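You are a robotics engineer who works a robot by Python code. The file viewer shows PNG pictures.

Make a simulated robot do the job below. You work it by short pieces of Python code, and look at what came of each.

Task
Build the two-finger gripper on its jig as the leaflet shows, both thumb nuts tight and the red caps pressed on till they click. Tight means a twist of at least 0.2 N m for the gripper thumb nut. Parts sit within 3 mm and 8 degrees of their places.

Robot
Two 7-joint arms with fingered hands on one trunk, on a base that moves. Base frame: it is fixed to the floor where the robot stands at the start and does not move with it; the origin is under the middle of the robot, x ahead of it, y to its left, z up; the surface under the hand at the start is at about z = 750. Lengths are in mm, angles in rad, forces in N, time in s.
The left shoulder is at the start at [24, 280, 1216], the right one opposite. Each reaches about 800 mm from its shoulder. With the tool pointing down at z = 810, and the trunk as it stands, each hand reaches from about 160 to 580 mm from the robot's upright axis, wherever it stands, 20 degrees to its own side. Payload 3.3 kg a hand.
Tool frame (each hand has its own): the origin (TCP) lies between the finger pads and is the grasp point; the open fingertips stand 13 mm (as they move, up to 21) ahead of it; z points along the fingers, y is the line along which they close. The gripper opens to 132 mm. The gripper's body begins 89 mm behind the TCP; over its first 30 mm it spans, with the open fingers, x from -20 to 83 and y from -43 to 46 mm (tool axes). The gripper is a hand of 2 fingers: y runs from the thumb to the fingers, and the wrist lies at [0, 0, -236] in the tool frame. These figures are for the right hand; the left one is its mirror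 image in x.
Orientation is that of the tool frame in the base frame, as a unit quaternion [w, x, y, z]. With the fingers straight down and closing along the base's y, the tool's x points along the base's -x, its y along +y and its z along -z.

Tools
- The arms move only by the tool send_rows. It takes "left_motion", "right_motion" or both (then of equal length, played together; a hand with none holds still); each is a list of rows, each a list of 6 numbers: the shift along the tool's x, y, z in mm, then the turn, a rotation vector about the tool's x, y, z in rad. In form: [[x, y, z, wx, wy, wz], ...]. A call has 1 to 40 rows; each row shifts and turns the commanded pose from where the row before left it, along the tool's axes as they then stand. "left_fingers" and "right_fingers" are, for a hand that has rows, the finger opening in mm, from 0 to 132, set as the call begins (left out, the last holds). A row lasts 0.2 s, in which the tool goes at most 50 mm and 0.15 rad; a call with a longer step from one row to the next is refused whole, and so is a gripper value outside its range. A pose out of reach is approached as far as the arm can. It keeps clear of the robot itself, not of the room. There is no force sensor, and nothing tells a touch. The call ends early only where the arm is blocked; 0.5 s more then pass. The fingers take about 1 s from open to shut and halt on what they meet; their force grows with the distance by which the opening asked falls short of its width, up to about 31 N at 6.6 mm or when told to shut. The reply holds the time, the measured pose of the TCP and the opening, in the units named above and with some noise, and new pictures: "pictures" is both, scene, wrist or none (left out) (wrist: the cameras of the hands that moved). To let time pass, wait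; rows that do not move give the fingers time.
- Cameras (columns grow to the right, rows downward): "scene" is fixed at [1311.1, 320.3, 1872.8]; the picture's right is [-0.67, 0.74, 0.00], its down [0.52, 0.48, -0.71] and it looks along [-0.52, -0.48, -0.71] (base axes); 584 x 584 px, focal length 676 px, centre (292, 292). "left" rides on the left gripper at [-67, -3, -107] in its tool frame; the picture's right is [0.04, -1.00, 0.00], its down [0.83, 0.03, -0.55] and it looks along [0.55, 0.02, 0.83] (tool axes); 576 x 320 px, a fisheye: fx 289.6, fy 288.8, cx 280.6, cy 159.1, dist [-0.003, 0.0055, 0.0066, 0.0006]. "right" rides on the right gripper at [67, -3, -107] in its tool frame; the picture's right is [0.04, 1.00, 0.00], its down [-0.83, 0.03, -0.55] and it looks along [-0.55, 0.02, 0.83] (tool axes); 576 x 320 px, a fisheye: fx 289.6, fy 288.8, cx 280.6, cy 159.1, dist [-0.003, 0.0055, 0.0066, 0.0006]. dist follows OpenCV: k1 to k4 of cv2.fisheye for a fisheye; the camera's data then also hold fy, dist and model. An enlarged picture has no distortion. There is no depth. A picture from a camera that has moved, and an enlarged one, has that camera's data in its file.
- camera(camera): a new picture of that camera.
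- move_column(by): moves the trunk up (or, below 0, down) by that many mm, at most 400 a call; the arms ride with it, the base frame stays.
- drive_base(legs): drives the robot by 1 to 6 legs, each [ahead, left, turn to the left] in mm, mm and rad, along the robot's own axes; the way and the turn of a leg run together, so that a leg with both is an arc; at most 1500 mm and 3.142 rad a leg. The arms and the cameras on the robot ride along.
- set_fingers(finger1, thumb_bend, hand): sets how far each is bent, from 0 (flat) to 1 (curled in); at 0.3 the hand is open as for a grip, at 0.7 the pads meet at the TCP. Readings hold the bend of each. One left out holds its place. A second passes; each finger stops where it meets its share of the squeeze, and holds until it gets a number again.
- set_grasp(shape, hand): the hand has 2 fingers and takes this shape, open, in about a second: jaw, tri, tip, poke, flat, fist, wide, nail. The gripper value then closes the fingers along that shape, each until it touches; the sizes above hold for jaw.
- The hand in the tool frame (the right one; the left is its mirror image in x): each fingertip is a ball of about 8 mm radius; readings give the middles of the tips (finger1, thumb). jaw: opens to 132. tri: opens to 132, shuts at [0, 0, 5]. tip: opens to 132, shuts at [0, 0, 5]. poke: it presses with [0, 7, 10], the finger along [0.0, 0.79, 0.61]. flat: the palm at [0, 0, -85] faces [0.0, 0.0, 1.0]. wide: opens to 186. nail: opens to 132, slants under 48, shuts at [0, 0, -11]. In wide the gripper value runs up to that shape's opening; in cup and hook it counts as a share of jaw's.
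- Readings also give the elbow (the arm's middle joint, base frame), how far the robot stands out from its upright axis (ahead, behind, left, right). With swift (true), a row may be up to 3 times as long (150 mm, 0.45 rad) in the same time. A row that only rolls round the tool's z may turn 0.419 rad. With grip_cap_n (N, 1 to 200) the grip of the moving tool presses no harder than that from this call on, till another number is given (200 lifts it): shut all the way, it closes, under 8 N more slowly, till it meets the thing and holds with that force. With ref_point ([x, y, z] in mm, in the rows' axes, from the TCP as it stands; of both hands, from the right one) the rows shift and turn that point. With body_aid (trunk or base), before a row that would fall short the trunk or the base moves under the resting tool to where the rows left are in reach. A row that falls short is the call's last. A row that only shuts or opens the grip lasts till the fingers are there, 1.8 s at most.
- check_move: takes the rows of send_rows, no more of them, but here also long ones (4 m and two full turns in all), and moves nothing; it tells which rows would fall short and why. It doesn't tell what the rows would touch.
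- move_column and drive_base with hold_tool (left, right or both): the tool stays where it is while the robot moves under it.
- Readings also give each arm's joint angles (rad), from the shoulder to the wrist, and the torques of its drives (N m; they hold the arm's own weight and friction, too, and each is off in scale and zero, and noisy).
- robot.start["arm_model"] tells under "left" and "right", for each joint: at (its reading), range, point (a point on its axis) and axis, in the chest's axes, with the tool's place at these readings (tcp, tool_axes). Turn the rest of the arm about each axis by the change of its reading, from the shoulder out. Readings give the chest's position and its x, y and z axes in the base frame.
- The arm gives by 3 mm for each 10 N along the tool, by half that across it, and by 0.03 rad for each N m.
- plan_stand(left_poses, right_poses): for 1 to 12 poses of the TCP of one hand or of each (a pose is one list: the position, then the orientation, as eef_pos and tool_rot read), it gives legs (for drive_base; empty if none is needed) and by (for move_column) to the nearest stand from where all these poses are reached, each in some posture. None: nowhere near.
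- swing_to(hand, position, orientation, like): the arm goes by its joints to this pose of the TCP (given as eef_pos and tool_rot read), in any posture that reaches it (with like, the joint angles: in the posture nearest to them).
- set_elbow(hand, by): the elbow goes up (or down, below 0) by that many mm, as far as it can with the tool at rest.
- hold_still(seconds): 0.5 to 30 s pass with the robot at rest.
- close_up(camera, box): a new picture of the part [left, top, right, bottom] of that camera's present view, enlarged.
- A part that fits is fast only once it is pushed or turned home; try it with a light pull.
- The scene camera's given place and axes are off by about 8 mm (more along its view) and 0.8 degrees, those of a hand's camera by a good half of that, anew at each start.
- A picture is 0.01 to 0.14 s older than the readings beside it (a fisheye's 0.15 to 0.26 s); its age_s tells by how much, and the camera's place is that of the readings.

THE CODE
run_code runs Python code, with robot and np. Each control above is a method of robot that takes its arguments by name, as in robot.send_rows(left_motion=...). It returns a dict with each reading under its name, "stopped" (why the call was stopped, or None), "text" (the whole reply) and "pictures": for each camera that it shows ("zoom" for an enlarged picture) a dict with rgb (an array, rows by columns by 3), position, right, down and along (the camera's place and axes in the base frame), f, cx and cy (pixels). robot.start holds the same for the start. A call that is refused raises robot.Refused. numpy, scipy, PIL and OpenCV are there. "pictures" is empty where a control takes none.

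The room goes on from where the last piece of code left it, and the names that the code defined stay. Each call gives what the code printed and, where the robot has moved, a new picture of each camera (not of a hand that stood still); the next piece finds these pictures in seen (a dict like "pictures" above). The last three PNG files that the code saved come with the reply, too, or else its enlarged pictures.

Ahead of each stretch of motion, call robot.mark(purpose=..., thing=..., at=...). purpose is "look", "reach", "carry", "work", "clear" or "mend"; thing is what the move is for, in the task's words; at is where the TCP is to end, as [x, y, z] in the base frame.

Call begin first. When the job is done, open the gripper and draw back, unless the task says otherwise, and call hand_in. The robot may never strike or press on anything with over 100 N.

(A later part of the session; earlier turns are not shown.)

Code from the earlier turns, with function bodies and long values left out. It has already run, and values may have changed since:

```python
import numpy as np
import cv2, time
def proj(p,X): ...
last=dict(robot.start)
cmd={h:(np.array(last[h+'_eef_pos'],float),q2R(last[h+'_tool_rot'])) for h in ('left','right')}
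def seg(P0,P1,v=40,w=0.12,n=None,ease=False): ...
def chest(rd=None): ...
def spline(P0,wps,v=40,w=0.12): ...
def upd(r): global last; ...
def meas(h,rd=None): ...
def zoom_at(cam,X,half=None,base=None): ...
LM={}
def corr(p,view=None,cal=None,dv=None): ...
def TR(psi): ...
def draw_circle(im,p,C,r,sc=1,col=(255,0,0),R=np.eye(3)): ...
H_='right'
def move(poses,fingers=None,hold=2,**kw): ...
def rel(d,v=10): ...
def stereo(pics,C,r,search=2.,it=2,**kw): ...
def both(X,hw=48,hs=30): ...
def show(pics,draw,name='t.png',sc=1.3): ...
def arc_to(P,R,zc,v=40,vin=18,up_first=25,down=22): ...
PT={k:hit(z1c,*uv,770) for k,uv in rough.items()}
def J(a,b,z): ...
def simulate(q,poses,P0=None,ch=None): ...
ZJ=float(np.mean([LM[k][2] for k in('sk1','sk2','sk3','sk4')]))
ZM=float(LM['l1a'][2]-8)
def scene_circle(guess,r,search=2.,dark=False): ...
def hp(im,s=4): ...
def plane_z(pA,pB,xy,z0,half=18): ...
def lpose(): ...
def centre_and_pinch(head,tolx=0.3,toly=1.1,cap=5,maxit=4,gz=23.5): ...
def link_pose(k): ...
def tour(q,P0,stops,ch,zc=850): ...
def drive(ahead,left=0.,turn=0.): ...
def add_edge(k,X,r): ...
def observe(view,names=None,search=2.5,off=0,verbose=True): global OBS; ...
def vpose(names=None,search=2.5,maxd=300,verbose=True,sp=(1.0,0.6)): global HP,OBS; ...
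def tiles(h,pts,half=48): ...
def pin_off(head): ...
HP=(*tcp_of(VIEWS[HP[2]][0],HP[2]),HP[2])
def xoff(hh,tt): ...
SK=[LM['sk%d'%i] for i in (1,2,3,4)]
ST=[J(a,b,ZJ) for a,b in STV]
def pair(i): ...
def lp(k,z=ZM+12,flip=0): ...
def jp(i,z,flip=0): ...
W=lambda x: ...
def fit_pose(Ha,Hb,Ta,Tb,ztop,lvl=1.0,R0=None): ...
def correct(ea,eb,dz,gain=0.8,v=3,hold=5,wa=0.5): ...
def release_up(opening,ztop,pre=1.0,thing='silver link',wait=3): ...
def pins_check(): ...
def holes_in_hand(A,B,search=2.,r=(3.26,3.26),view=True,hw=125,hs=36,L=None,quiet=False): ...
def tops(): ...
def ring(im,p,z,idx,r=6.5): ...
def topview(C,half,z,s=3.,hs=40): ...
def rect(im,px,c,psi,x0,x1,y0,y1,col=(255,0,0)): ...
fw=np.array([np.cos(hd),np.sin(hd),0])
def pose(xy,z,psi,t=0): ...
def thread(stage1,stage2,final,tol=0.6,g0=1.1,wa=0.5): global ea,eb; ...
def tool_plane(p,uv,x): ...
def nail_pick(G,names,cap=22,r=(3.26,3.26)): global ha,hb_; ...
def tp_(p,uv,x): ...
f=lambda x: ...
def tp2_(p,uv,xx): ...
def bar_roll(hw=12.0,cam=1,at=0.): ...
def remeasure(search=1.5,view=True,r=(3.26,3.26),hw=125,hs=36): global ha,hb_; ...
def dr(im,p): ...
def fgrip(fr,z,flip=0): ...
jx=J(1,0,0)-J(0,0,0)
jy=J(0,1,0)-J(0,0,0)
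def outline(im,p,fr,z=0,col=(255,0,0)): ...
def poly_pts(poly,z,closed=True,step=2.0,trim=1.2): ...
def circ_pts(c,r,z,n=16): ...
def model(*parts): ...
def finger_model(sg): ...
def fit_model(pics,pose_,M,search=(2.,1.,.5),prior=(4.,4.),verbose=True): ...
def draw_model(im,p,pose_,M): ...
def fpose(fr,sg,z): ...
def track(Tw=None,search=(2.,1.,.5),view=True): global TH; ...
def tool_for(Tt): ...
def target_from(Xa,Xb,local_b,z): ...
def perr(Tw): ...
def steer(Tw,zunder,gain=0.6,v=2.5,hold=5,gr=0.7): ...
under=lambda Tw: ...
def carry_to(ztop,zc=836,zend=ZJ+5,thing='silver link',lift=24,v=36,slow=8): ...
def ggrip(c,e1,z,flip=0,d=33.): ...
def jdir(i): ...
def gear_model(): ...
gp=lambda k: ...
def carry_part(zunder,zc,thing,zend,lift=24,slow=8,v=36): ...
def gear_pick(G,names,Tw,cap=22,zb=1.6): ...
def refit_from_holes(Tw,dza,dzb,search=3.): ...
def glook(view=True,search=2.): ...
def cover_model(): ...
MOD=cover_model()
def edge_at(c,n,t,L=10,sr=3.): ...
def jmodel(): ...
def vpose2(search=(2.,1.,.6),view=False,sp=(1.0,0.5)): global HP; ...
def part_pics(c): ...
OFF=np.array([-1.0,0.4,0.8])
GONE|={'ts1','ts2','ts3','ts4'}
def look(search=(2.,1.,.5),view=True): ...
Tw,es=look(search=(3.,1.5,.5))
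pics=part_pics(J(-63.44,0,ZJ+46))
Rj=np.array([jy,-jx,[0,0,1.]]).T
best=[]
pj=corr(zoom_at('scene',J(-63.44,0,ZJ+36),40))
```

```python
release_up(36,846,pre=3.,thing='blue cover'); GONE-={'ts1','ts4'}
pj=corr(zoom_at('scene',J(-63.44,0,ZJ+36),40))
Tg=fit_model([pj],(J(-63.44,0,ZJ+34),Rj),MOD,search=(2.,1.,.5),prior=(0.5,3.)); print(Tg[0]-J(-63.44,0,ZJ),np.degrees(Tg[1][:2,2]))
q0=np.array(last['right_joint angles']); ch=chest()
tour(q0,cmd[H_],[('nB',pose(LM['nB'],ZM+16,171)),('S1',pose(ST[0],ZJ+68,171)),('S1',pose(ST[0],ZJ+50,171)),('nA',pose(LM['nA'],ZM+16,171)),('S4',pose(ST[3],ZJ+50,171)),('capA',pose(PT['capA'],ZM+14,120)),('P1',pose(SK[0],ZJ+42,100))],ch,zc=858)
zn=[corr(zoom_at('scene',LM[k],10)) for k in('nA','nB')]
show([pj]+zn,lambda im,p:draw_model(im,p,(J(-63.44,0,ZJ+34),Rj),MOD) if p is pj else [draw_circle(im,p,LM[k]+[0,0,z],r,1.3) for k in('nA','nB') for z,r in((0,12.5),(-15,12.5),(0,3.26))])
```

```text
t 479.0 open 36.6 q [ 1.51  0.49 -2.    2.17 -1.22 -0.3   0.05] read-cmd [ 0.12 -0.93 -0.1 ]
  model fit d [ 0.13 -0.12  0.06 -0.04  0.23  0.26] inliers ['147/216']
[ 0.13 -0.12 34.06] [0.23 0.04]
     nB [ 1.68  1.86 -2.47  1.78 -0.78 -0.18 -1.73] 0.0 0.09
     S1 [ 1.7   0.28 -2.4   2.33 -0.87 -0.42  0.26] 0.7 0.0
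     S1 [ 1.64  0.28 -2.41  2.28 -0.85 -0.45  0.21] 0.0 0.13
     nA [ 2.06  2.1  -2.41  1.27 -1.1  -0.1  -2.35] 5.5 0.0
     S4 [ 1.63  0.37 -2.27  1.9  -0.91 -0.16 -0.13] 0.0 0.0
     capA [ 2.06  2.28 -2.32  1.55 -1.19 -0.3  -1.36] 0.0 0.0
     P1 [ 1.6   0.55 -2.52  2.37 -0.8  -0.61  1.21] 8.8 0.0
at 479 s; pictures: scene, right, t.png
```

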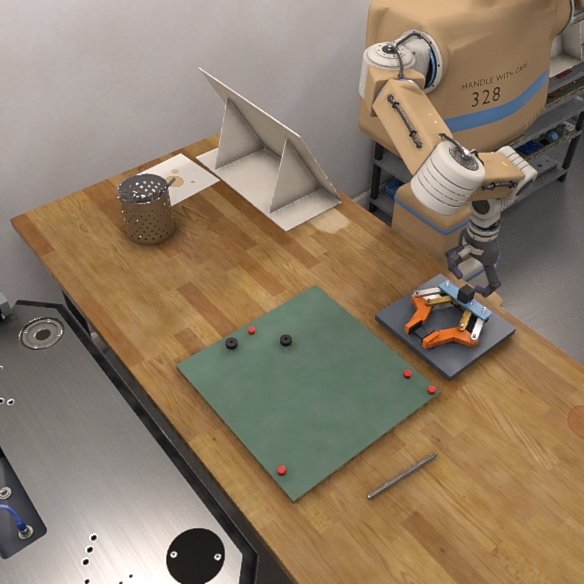

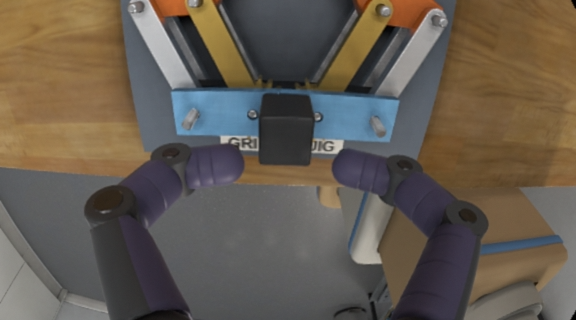

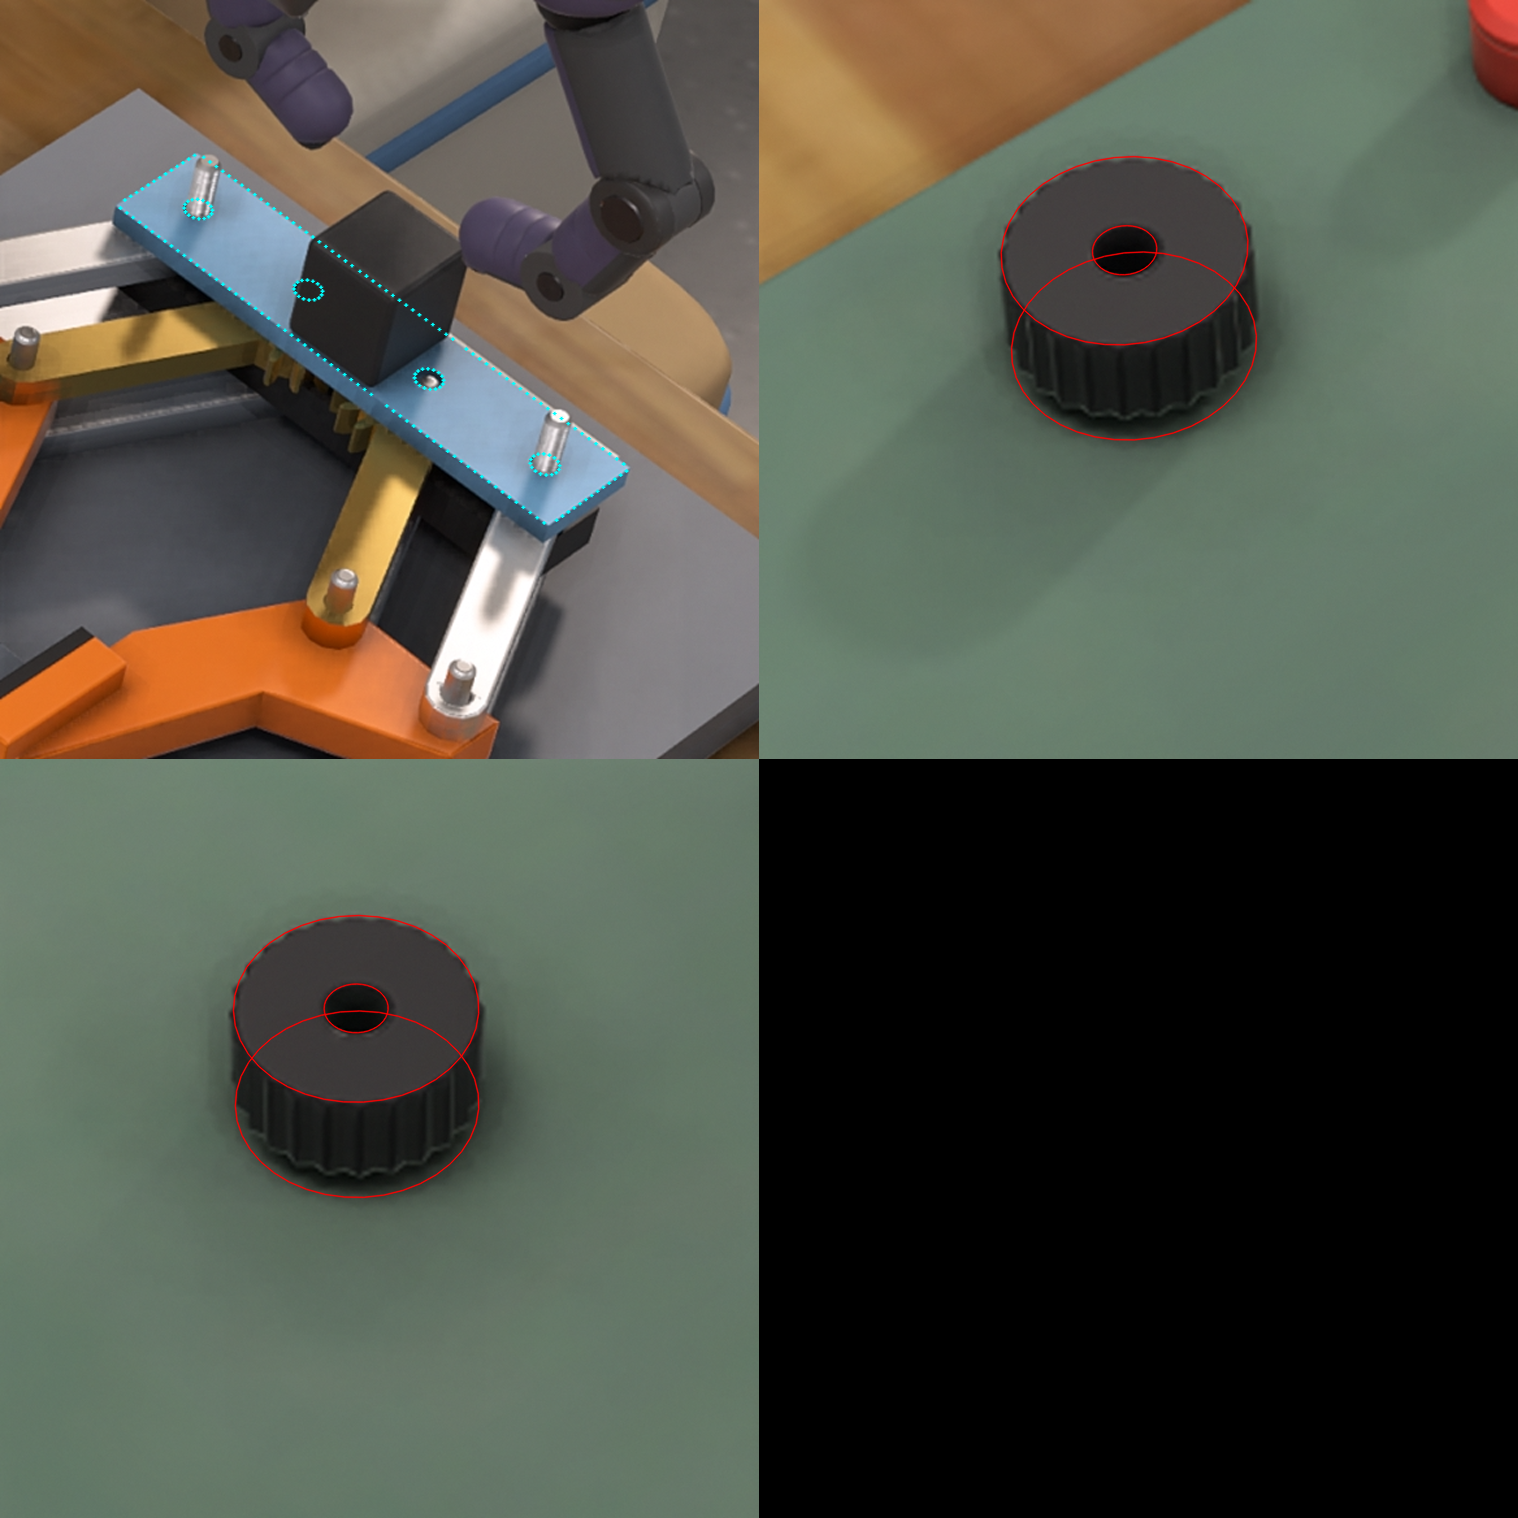

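```python
G=pose(LM['nB'],ZM+10.8+4.8,195); back=50
robot.mark(purpose='reach',thing='thumb nut',at=[float(x) for x in G[0]])
pre=np.r_[(G[0]+back*fw)[:2],822]
path=spline(cmd[H_],[(cmd[H_][0]+[35,-15,8],TR(173)),(pre+[-45,28,22],TR(192)),(pre,G[1])],v=45)
o,w,mm=simulate(np.array(last['right_joint angles']),path); print(len(path),o[-1],round(w,2),round(mm,2)); assert w<1
move(path,hold=0); drive(-back,0)
r=upd(robot.set_grasp(shape='jaw',hand='right'))
p0,R0=cmd[H_]; path=[(p0,R0)]+seg((p0,R0),(G[0]+[0,0,14],G[1]),v=11)+seg((G[0]+[0,0,14],G[1]),(G[0]+[0,0,4],G[1]),v=3.4)
move(path,fingers=37,hold=5); vpose(search=4,sp=(3,1)); print('err',G[1].T@(HP[0]-G[0]),last['right_fingertips'],last['right_opening'])
show(both(LM['nB'],hw=90,hs=26),lambda im,p:[draw_circle(im,p,LM['nB'],r,1.3) for r in(3.26,12.5)])
```

```text
9 [ 1.59  1.78 -2.18  1.82 -0.99 -0.14 -2.02] 0.0 0.2
t 481.4 open 36.6 q [ 1.63  1.81 -2.19  1.85 -1.02 -0.17 -2.01] read-cmd [-0.79  0.15 -1.1 ]
base [39.6, -363.8, 1.404] None sync [ 626.49 -315.62  822.45] read [ 627.9 -313.4  821.2]
t 487.5 open 37.9 q [ 1.49  1.68 -2.31  1.75 -0.75 -0.12 -1.99] read-cmd [-0.25 -0.8  -1.32]
R147 nB:0.01 nA:0.01 | P [ 628.65 -315.85  782.58] P-cmd [0.   0.75 0.16] rot [-0.14 -0.01  0.1 ]
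err [ 0.19 -0.72 -4.16] [[-0.3, 26.2, 5.3], [-0.2, -26.7, 5.3]] 37.9
at 488 s; pictures: scene, right, left, t.png
```

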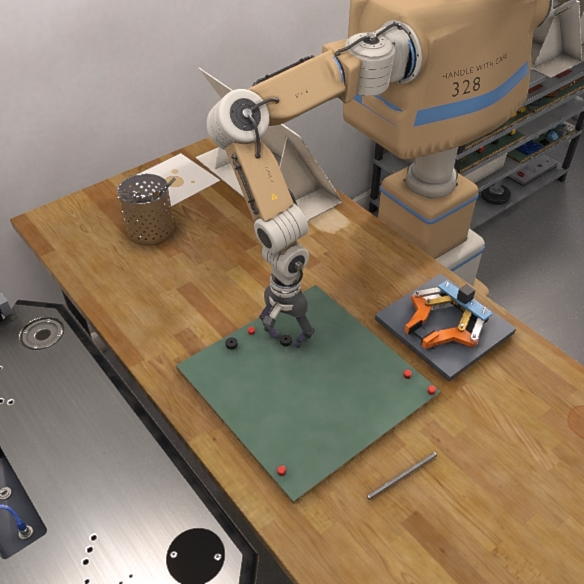

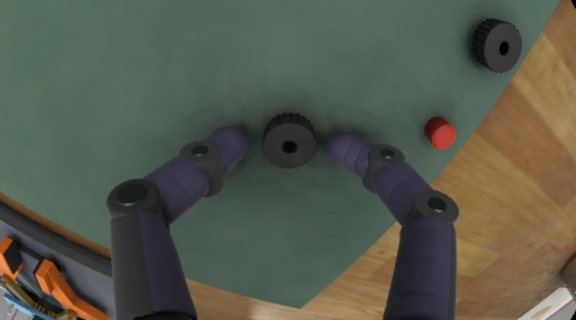

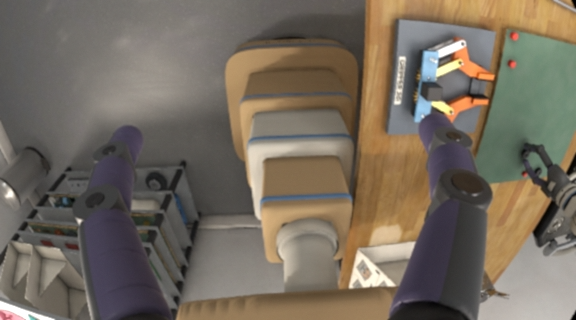

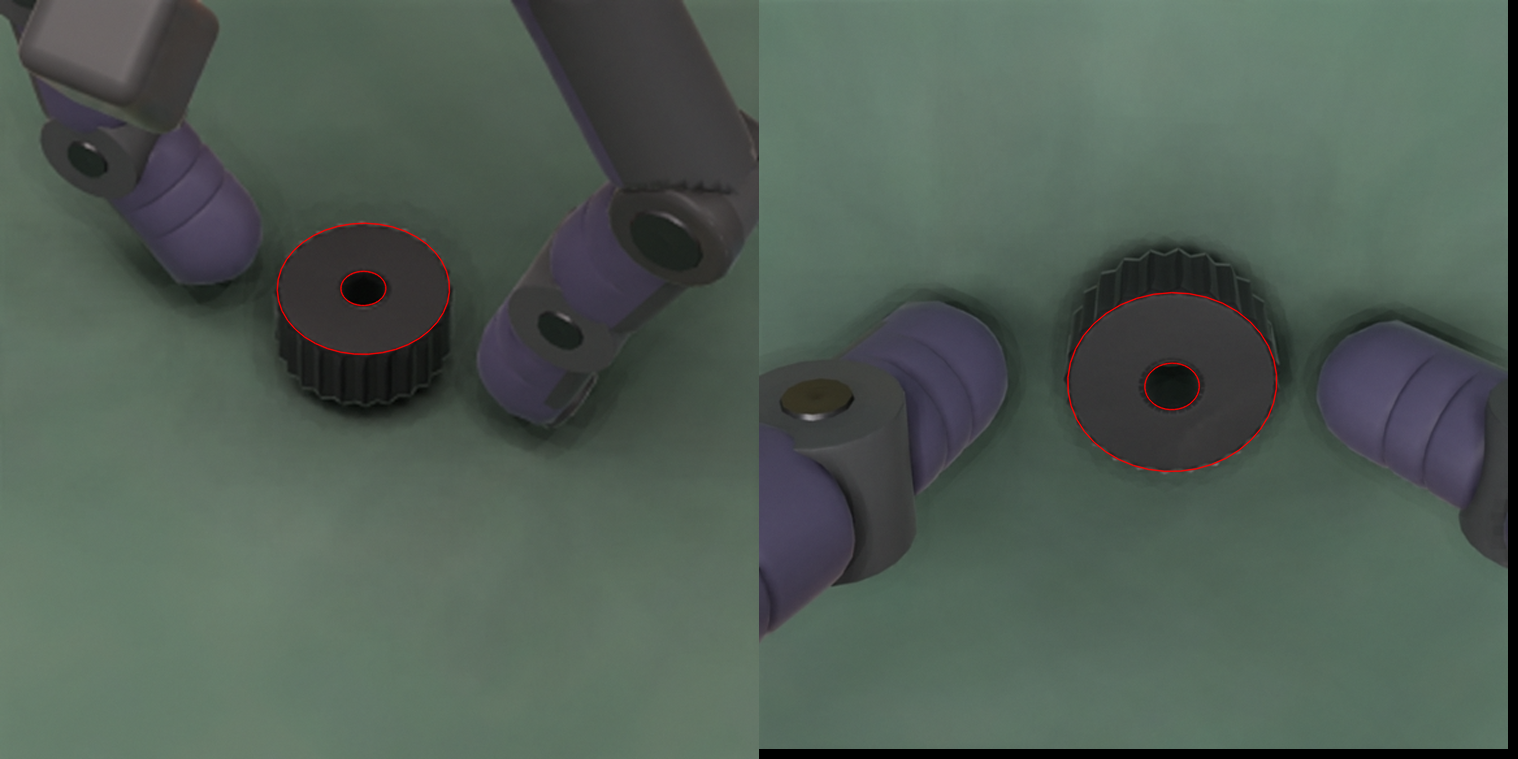

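```python
pics=both(np.array([656.5,-391.6,774.9])); C,e,f=stereo(pics,np.array([656.5,-391.6,774.9]),5.8,2.5); print('capA',C,e,f)
C2,fr=scene_circle(np.r_[C[:2],774.9],5.8,1.); print(C2,fr); add_edge('capA',C2,5.8)
e=HP[0]-G[0]; move(rel([-0.4*e[0],-0.4*e[1],-4.4],v=2.5),hold=2); vpose(); print('err',G[1].T@(HP[0]-G[0]))
assert abs((G[1].T@(HP[0]-G[0]))[0])<0.9
move([cmd[H_]],fingers=0,hold=7,grip_cap_n=8); GONE.add('nB'); vpose(); print(last['right_fingertips'],last['right_opening'])
def nut_model(): return model(circ_pts((0,0),3.3,0,20),circ_pts((0,0),12.35,0,48))
MOD=nut_model(); THK=15.; HOLES=[np.array([0.,0])]
def part_pics(c): return both(c,hw=80,hs=24)
Tw=track((LM['nB'].copy(),np.eye(3)))
```

```text
capA [ 656.57 -392.15  775.36] 0.02 [0.42, 0.65]
[ 656.36 -392.33  774.9 ] 0.5833333333333334
t 488.5 open 37.9 q [ 1.48  1.66 -2.33  1.74 -0.72 -0.12 -1.99] read-cmd [-0.15 -0.41 -0.92]
R148 nB:0.02 nA:0.02 | P [ 628.4  -316.76  778.8 ] P-cmd [-0.25  0.14  0.79] rot [-0.12  0.05  0.01]
err [-0.28  0.09 -0.39]
t 491.1 open 22.8 q [ 1.48  1.66 -2.33  1.74 -0.72 -0.12 -1.99] read-cmd [-0.15 -0.51 -0.92]
R149 nA:0.04 capA:0.05 | P [ 628.81 -316.29  778.05] P-cmd [0.16 0.6  0.03] rot [-0.13  0.03  0.  ]
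[[0.4, 19.0, 5.3], [-0.1, -17.8, 4.1]] 22.8
  model fit d [ 0.25 -0.7   0.65  0.06  0.19  4.67] inliers ['51/68', '57/68']
  part at [ 628.9  -317.3   778.49] over jig 7.6 tilt [ 0.19 -0.05] in hand [-0.17  1.   -0.44]
at 491 s; pictures: scene, right, t.png
```

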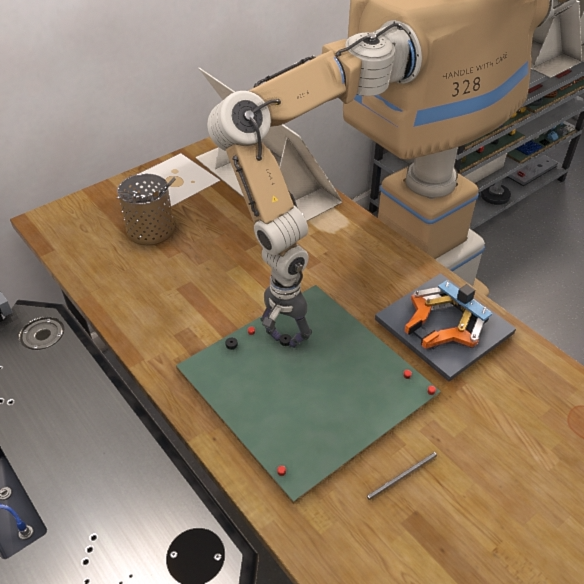

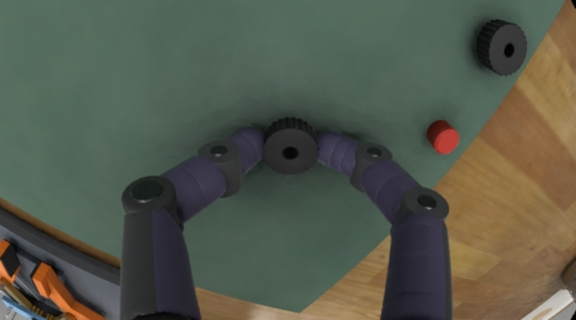

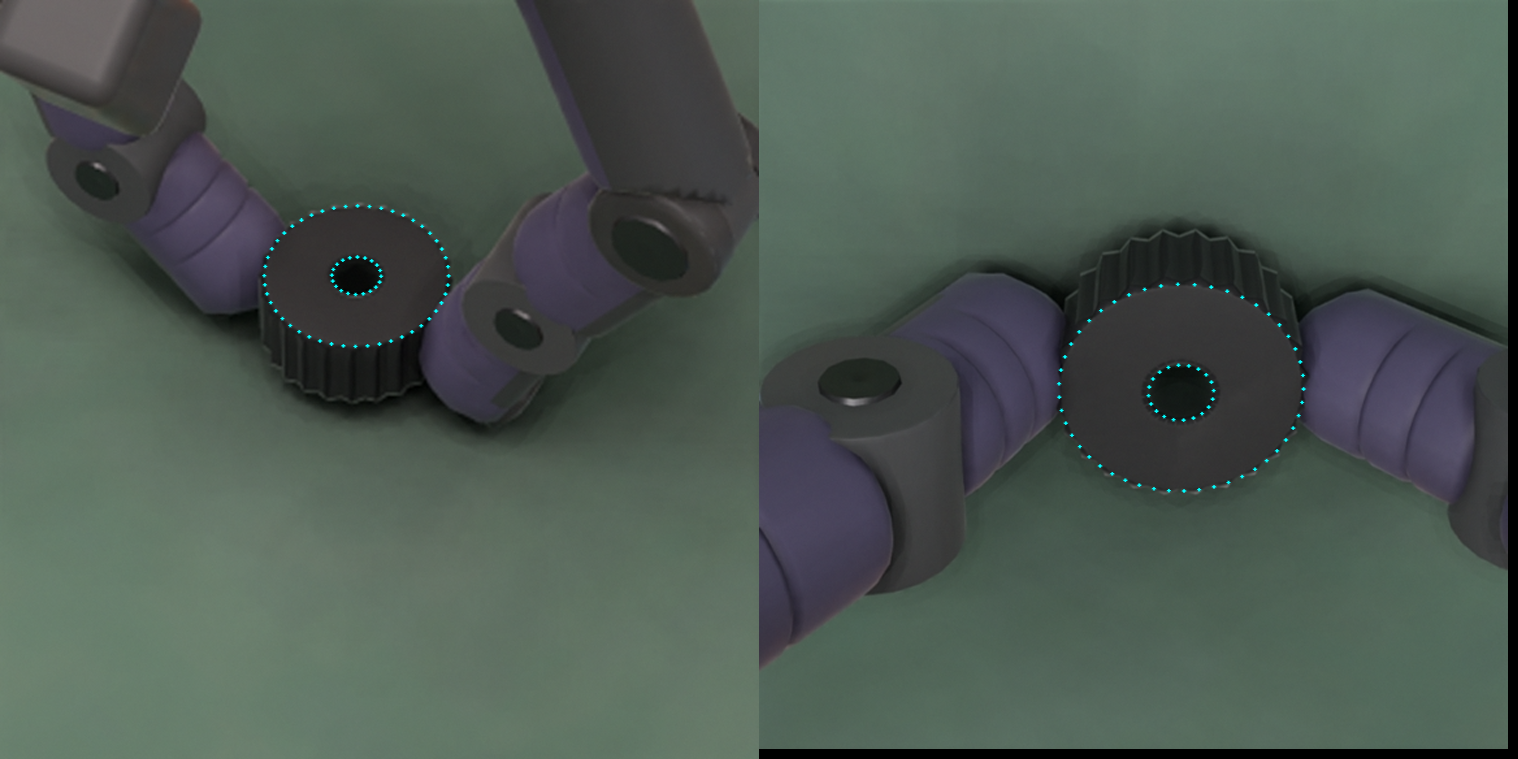

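```python
nh=TH[0].copy()
def nut_to(S,psi,zunder,zc=852,lift=22,thing='thumb nut',zend=40.,slow=7):
    R_=TR(psi); P_=np.r_[S[:2],ZJ+zunder+THK]-R_@TH[0]-OFF
    robot.mark(purpose='carry',thing=thing,at=[float(x) for x in P_+[0,0,zend-zunder]])
    p0,R0=cmd[H_]; lf_=seg((p0,R0),(p0+[0,0,lift],R0),v=8); sv=cmd[H_]; cmd[H_]=lf_[-1]
    path=lf_+arc_to(P_+[0,0,slow],R_,zc,v=36,vin=12,up_first=10,down=8); cmd[H_]=sv
    path+=[path[-1]]+seg(path[-1],(P_,R_),v=2.2)
    o,w,mm=simulate(np.array(last['right_joint angles']),path); print(len(path),o[-1],round(w,2),round(mm,2),'j7 min',o[:,6].min()); assert w<1 and o[:,6].min()>-2.95
    if len(path)>34: move(path[:len(path)-20],hold=0); path=path[len(path)-20:]
    move(path,hold=5)
def nlook(S,view=True,search=(2.,1.,.5)):
    vpose2(); Tw=track(search=search,view=view); b=Tw[0]-Tw[1][:,2]*THK; e=b-S; print('  underside err',e[:2],'over jig %.1f'%(b[2]-ZJ),'open',last['right_opening'],'tau7',last['right_joint torques'][6] if 'right_joint torques' in last else None); return Tw,e
print([k for k in last if 'right' in k])
OFF=np.array([-0.5,0.,0.3]); GONE.add('ts1')
nut_to(ST[0],328,54.); Tw,e=nlook(ST[0])
```

```text
['right_eef_pos', 'right_tool_rot', 'right_opening', 'right_shape', 'right_bend', 'right_fingertips', 'right_joint angles', 'right_joint torques', 'right_elbow', "right joints allow a turn about the tool's z of", 'right hand out of reach, approached as far as the arm can']
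32 [ 1.47  0.49 -1.99  2.14 -1.22 -0.33 -2.72] 0.0 0.17 j7 min -2.717051227631063
t 498.6 open 22.7 q [ 1.49  0.5  -2.    2.17 -1.22 -0.34 -2.69] read-cmd [-0.51 -0.49 -1.76]
R150 ['ts4', 'tp1', 'tp2', 'tp3', 'tp4'] edges 154/164 | P [ 289.81 -141.93  838.89] shift [-0.15  0.03 -0.02] P-cmd [-0.6  -0.22 -0.27] rot [0.08 0.27 0.13]
  model fit d [-0.04  0.08  0.06 -0.33  0.28 -4.66] inliers ['53/68', '50/68']
  part at [ 290.44 -141.1   839.39] over jig 68.5 tilt [0.61 0.45] in hand [-0.09  1.04 -0.5 ]
  underside err [-0.3  -0.26] over jig 53.5 open 22.7 tau7 0.0
at 499 s; pictures: scene, right, t.png
```

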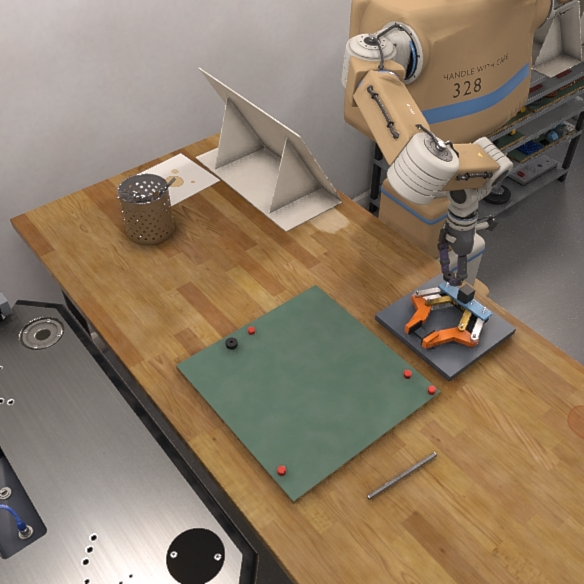

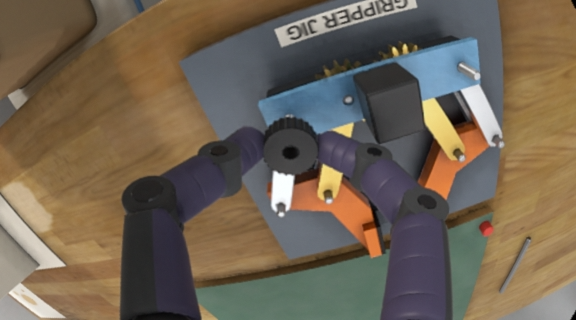

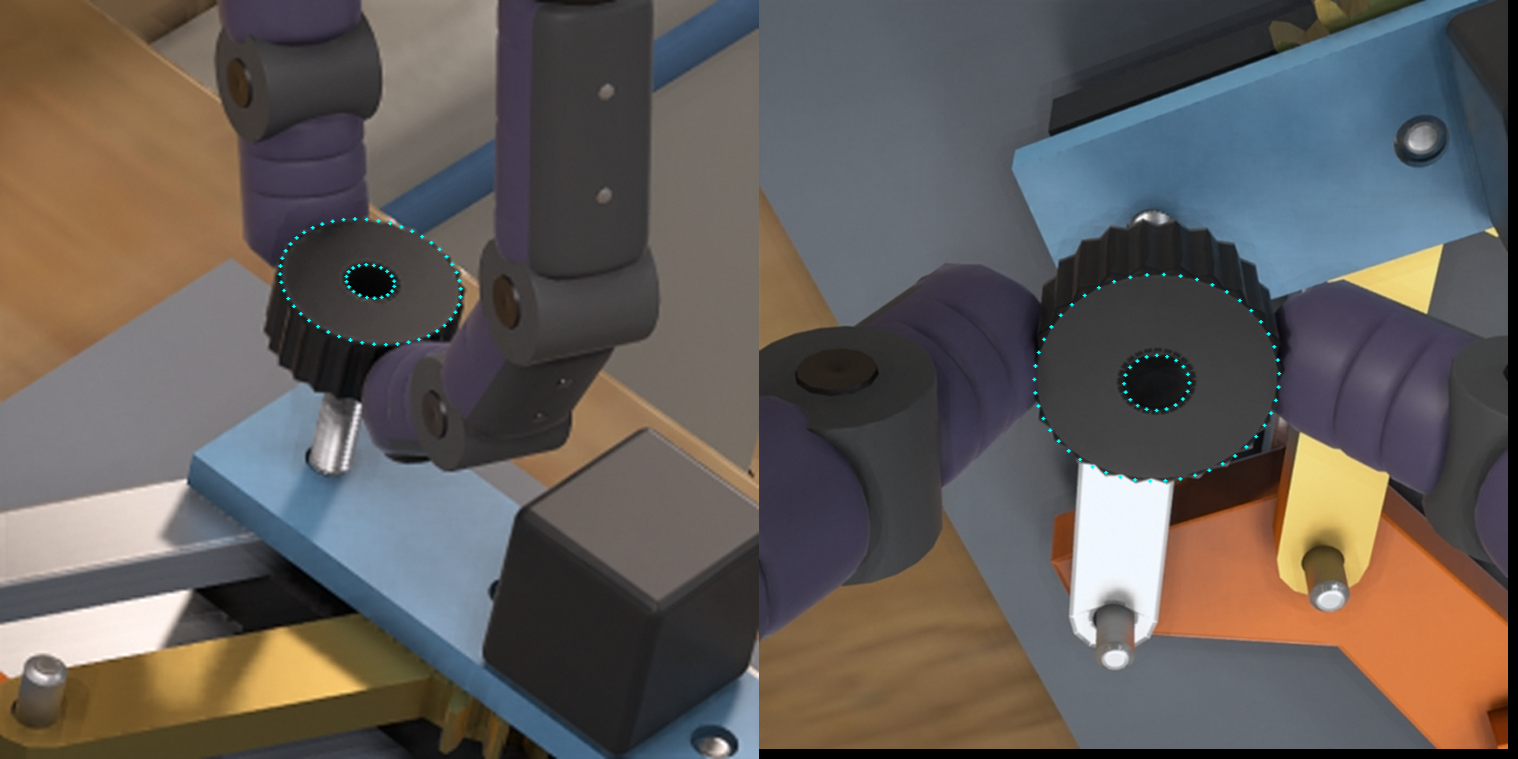

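```python
move(rel([0.1,0.1,-7.0],v=1.5),hold=4); Tw,e=nlook(ST[0],search=(3.,1.5,.5)); print(last['right_joint torques'],last["right joints allow a turn about the tool's z of"])
```

```text
t 500.5 open 22.7 q [ 1.47  0.49 -2.    2.15 -1.2  -0.35 -2.72] read-cmd [ 0.09 -0.49 -0.96]
R151 ['ts4', 'tp1', 'tp2', 'tp3', 'tp4'] edges 161/166 | P [ 289.89 -141.47  831.27] shift [-0.2   0.05 -0.03] P-cmd [-0.62  0.14 -0.89] rot [0.08 0.27 0.13]
  model fit d [-0.08  0.01  0.04 -0.34  0.29 -5.87] inliers ['48/68', '42/68']
  part at [ 290.44 -140.62  831.81] over jig 60.9 tilt [0.95 0.71] in hand [-0.02  1.01 -0.54]
  underside err [-0.39  0.15] over jig 45.9 open 22.7 tau7 0.03
[12.12, 0.17, 4.51, 2.49, -0.06, -0.07, 0.03] [5.76, -0.349]
at 501 s; pictures: scene, right, t.png
```

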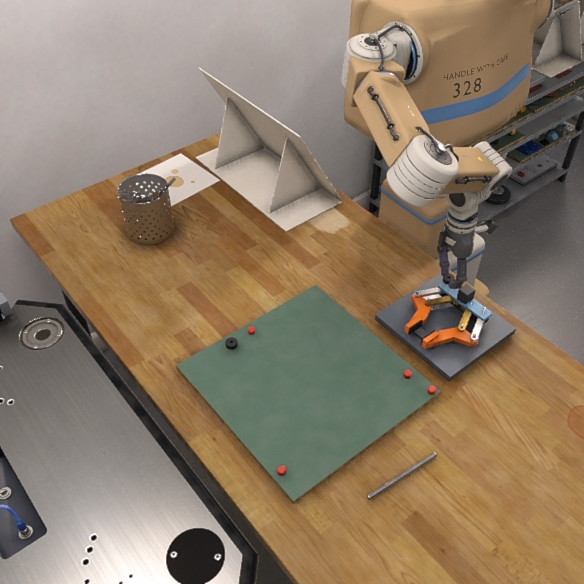

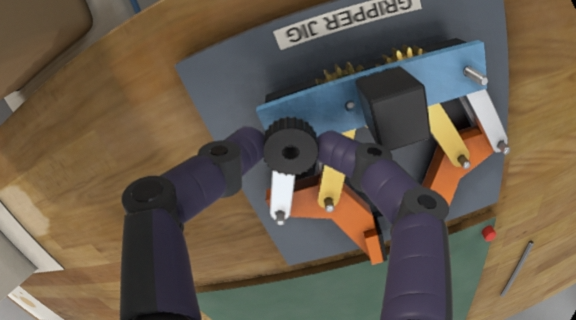

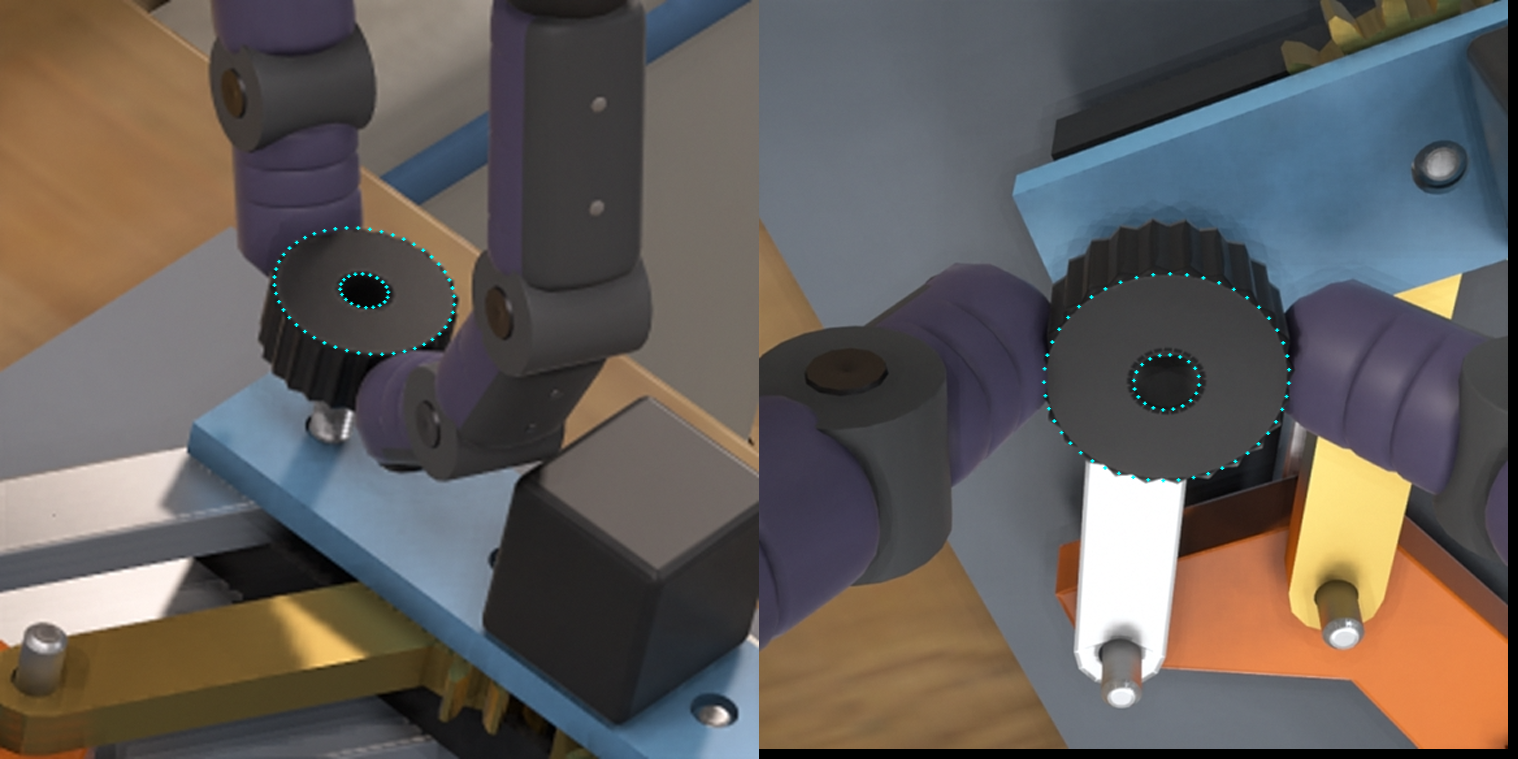

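```python
P,R,_=HP
zs=[both(P+R@np.array([0,s_*30.,-14]),hw=55)[1] for s_ in(1,-1)]
def dr(im,p):
    for s_ in(1,-1):
        for y in range(25,46,5):
            for z in range(-25,-4,5):
                u,v=proj(p,P+R@np.array([9.,s_*y,z]))
                if abs(u)<900 and abs(v)<900: cv2.circle(im,(int(u*1.3),int(v*1.3)),2,(255,255,0) if (y,z)!=(30,-15) else (255,0,0),-1)
move(rel([0.1,0.,-5.0],v=1.5),hold=4); Tw,e=nlook(ST[0],search=(3.,1.5,.5),view=False); print(last['right_joint torques'])
show(zs+[both(Tw[0],hs=24)[0]],lambda im,p:dr(im,p) if p.get('hand')=='right' else draw_model(im,p,Tw,MOD))
```

```text
t 502.2 open 20.7 q [ 1.46  0.49 -2.    2.14 -1.2  -0.36 -2.72] read-cmd [ 0.09  0.01 -1.66]
R152 ['ts4', 'tp1', 'tp2', 'tp3', 'tp4'] edges 157/163 | P [ 289.59 -141.87  827.32] shift [-0.07 -0.03 -0.19] P-cmd [-1.02 -0.26  0.16] rot [0.07 0.25 0.13]
  model fit d [-0.01 -0.41  0.24  0.41 -0.23 -2.9 ] inliers ['41/68', '42/68']
  part at [ 290.13 -141.43  828.1 ] over jig 57.2 tilt [0.72 0.27] in hand [-0.22  0.66 -0.78]
  underside err [-0.64 -0.55] over jig 42.2 open 20.7 tau7 -0.01
[11.78, 0.0, 4.33, 2.24, -0.08, -0.09, -0.01]
at 502 s; pictures: scene, right, t.png
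```

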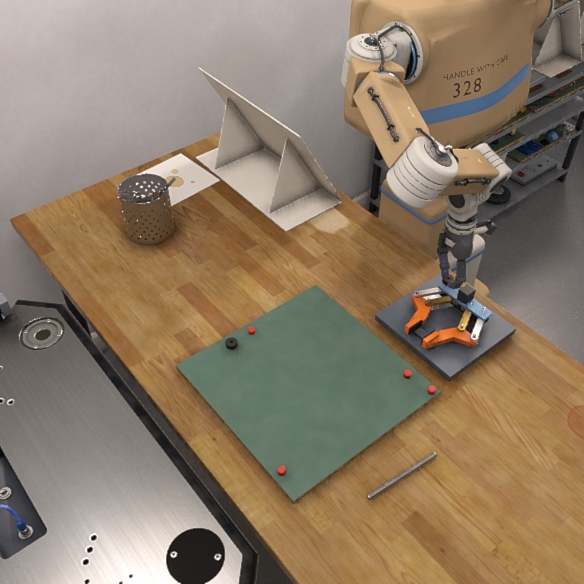

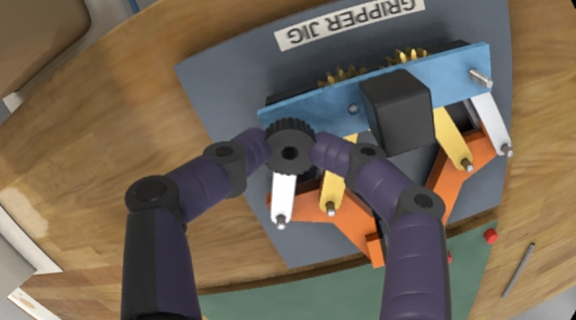

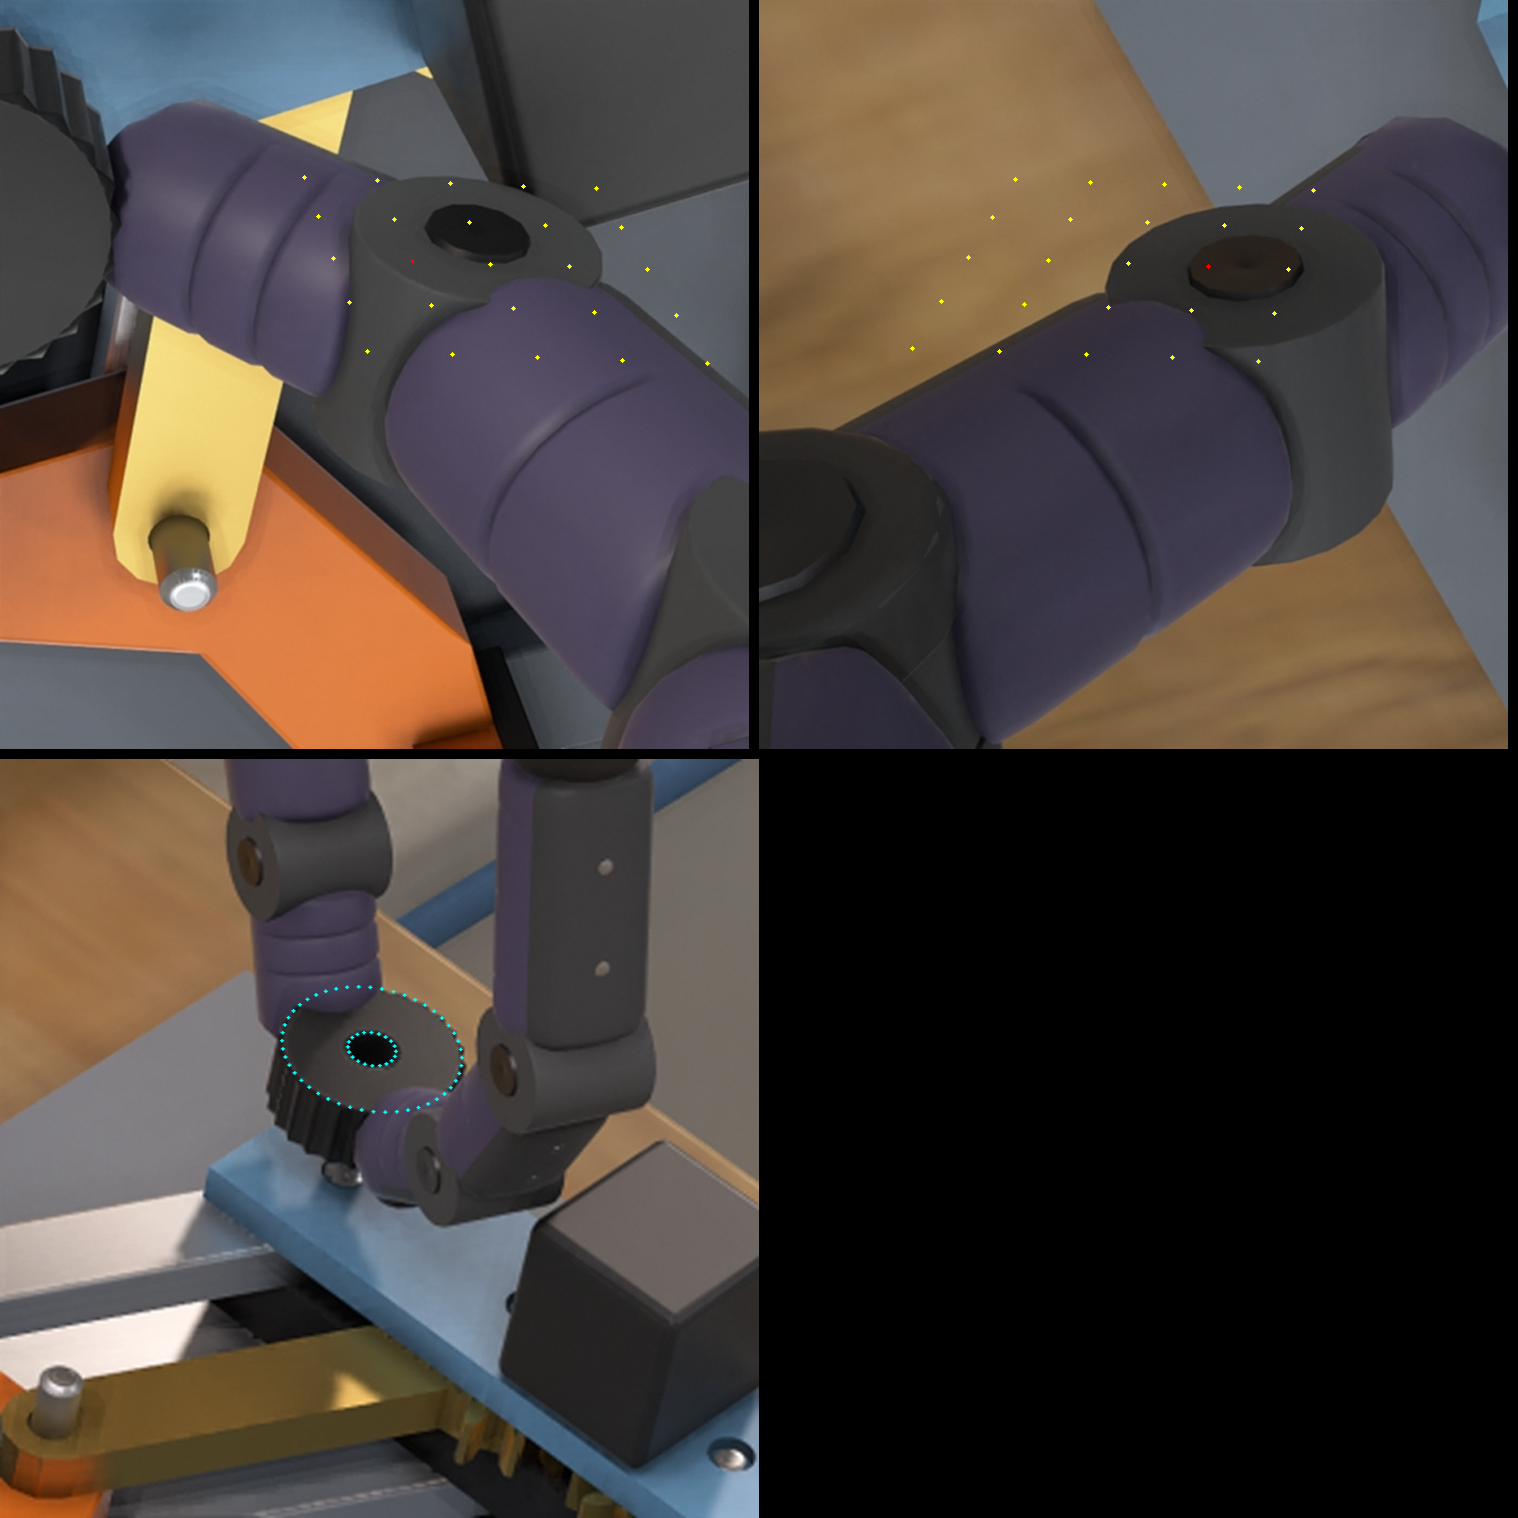

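```python
import inspect
r=robot.camera(camera='right'); 
from PIL import Image
Image.fromarray(r['pictures']['right']['rgb']).resize((1152,640)).save('/tmp/a.png')
ps=both(np.array([ST[0][0],ST[0][1],ZJ+45]),hw=60,hs=50)
print(type(ps))
```

```text
<class 'tuple'>
at 502 s; pictures: a.png
```

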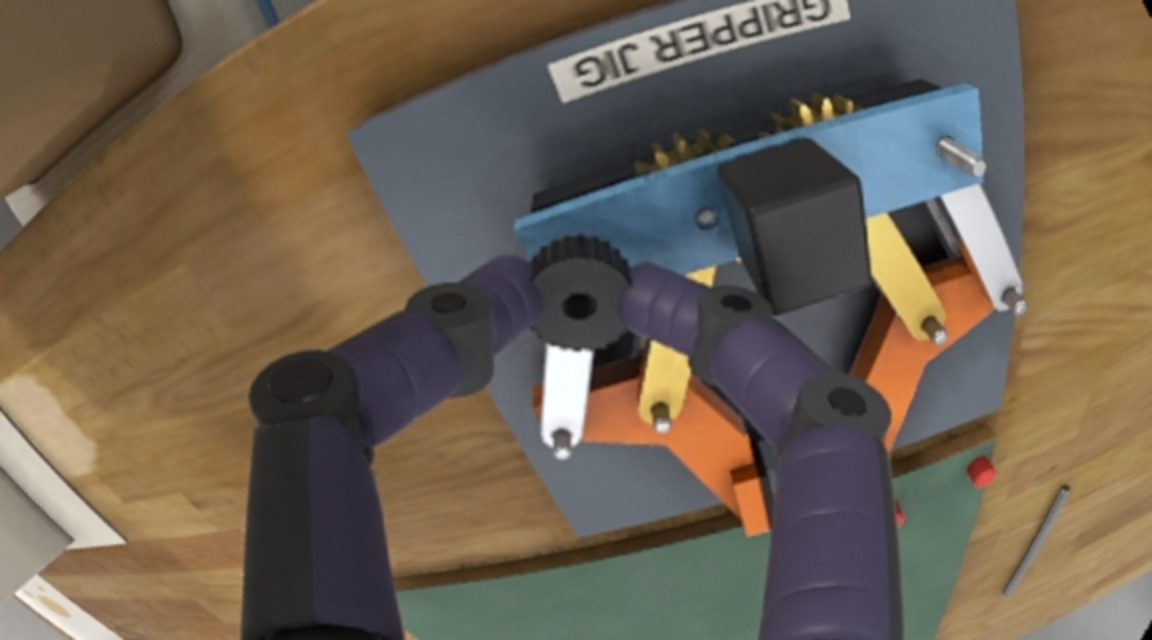

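```python
PSI=328.
def turn_path(S,psi0,psi1,z0,z1,w=0.145,off=None):
    n=max(1,int(np.ceil(abs(np.radians(psi1-psi0))/w-1e-9))); out=[]
    off=OFF if off is None else off
    for s in np.arange(1,n+1)/n:
        R=TR(psi0+(psi1-psi0)*s); xy=S[:2]-(R@np.r_[TH[0][:2],0])[:2]-off[:2]
        out.append((np.r_[xy,z0+(z1-z0)*s],R))
    return out
print(OFF,TH[0])
z0=cmd[H_][0][2]
path=turn_path(ST[0],328,262,z0,z0-1.5)
print(path[0][0],path[-1][0])
robot.mark(purpose='work',thing='thumb nut',at=[float(x) for x in path[-1][0]])
move(path,hold=2); PSI=262
print(last['right_joint torques'])
Tw,e=nlook(ST[0])
```

```text
[-0.5  0.   0.3] [-0.22  0.66 -0.78]
[ 290.49 -141.32  826.97] [ 290.46 -140.65  825.66]
t 504.4 open 20.7 q [ 1.42  0.49 -1.97  2.12 -1.23 -0.36 -1.58] read-cmd [-0.96  0.15 -0.16]
[11.86, -0.14, 4.52, 2.39, -0.04, -0.12, -0.05]
R153 ['tp2'] edges 119/123 | P [ 289.66 -140.7   825.91] shift [-0.36  0.01  0.37] P-cmd [-0.8  -0.05  0.25] rot [-0.06  0.03  0.21]
  model fit d [ 0.02  0.51  0.61 -0.09  0.18 -0.02] inliers ['43/68', '38/68']
  part at [ 290.3  -140.5   827.29] over jig 56.4 tilt [ 0.71 -0.14] in hand [ 0.28  0.61 -1.39]
  underside err [-0.47  0.5 ] over jig 41.4 open 20.7 tau7 -0.05
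at 504 s; pictures: scene, right, t.png
```

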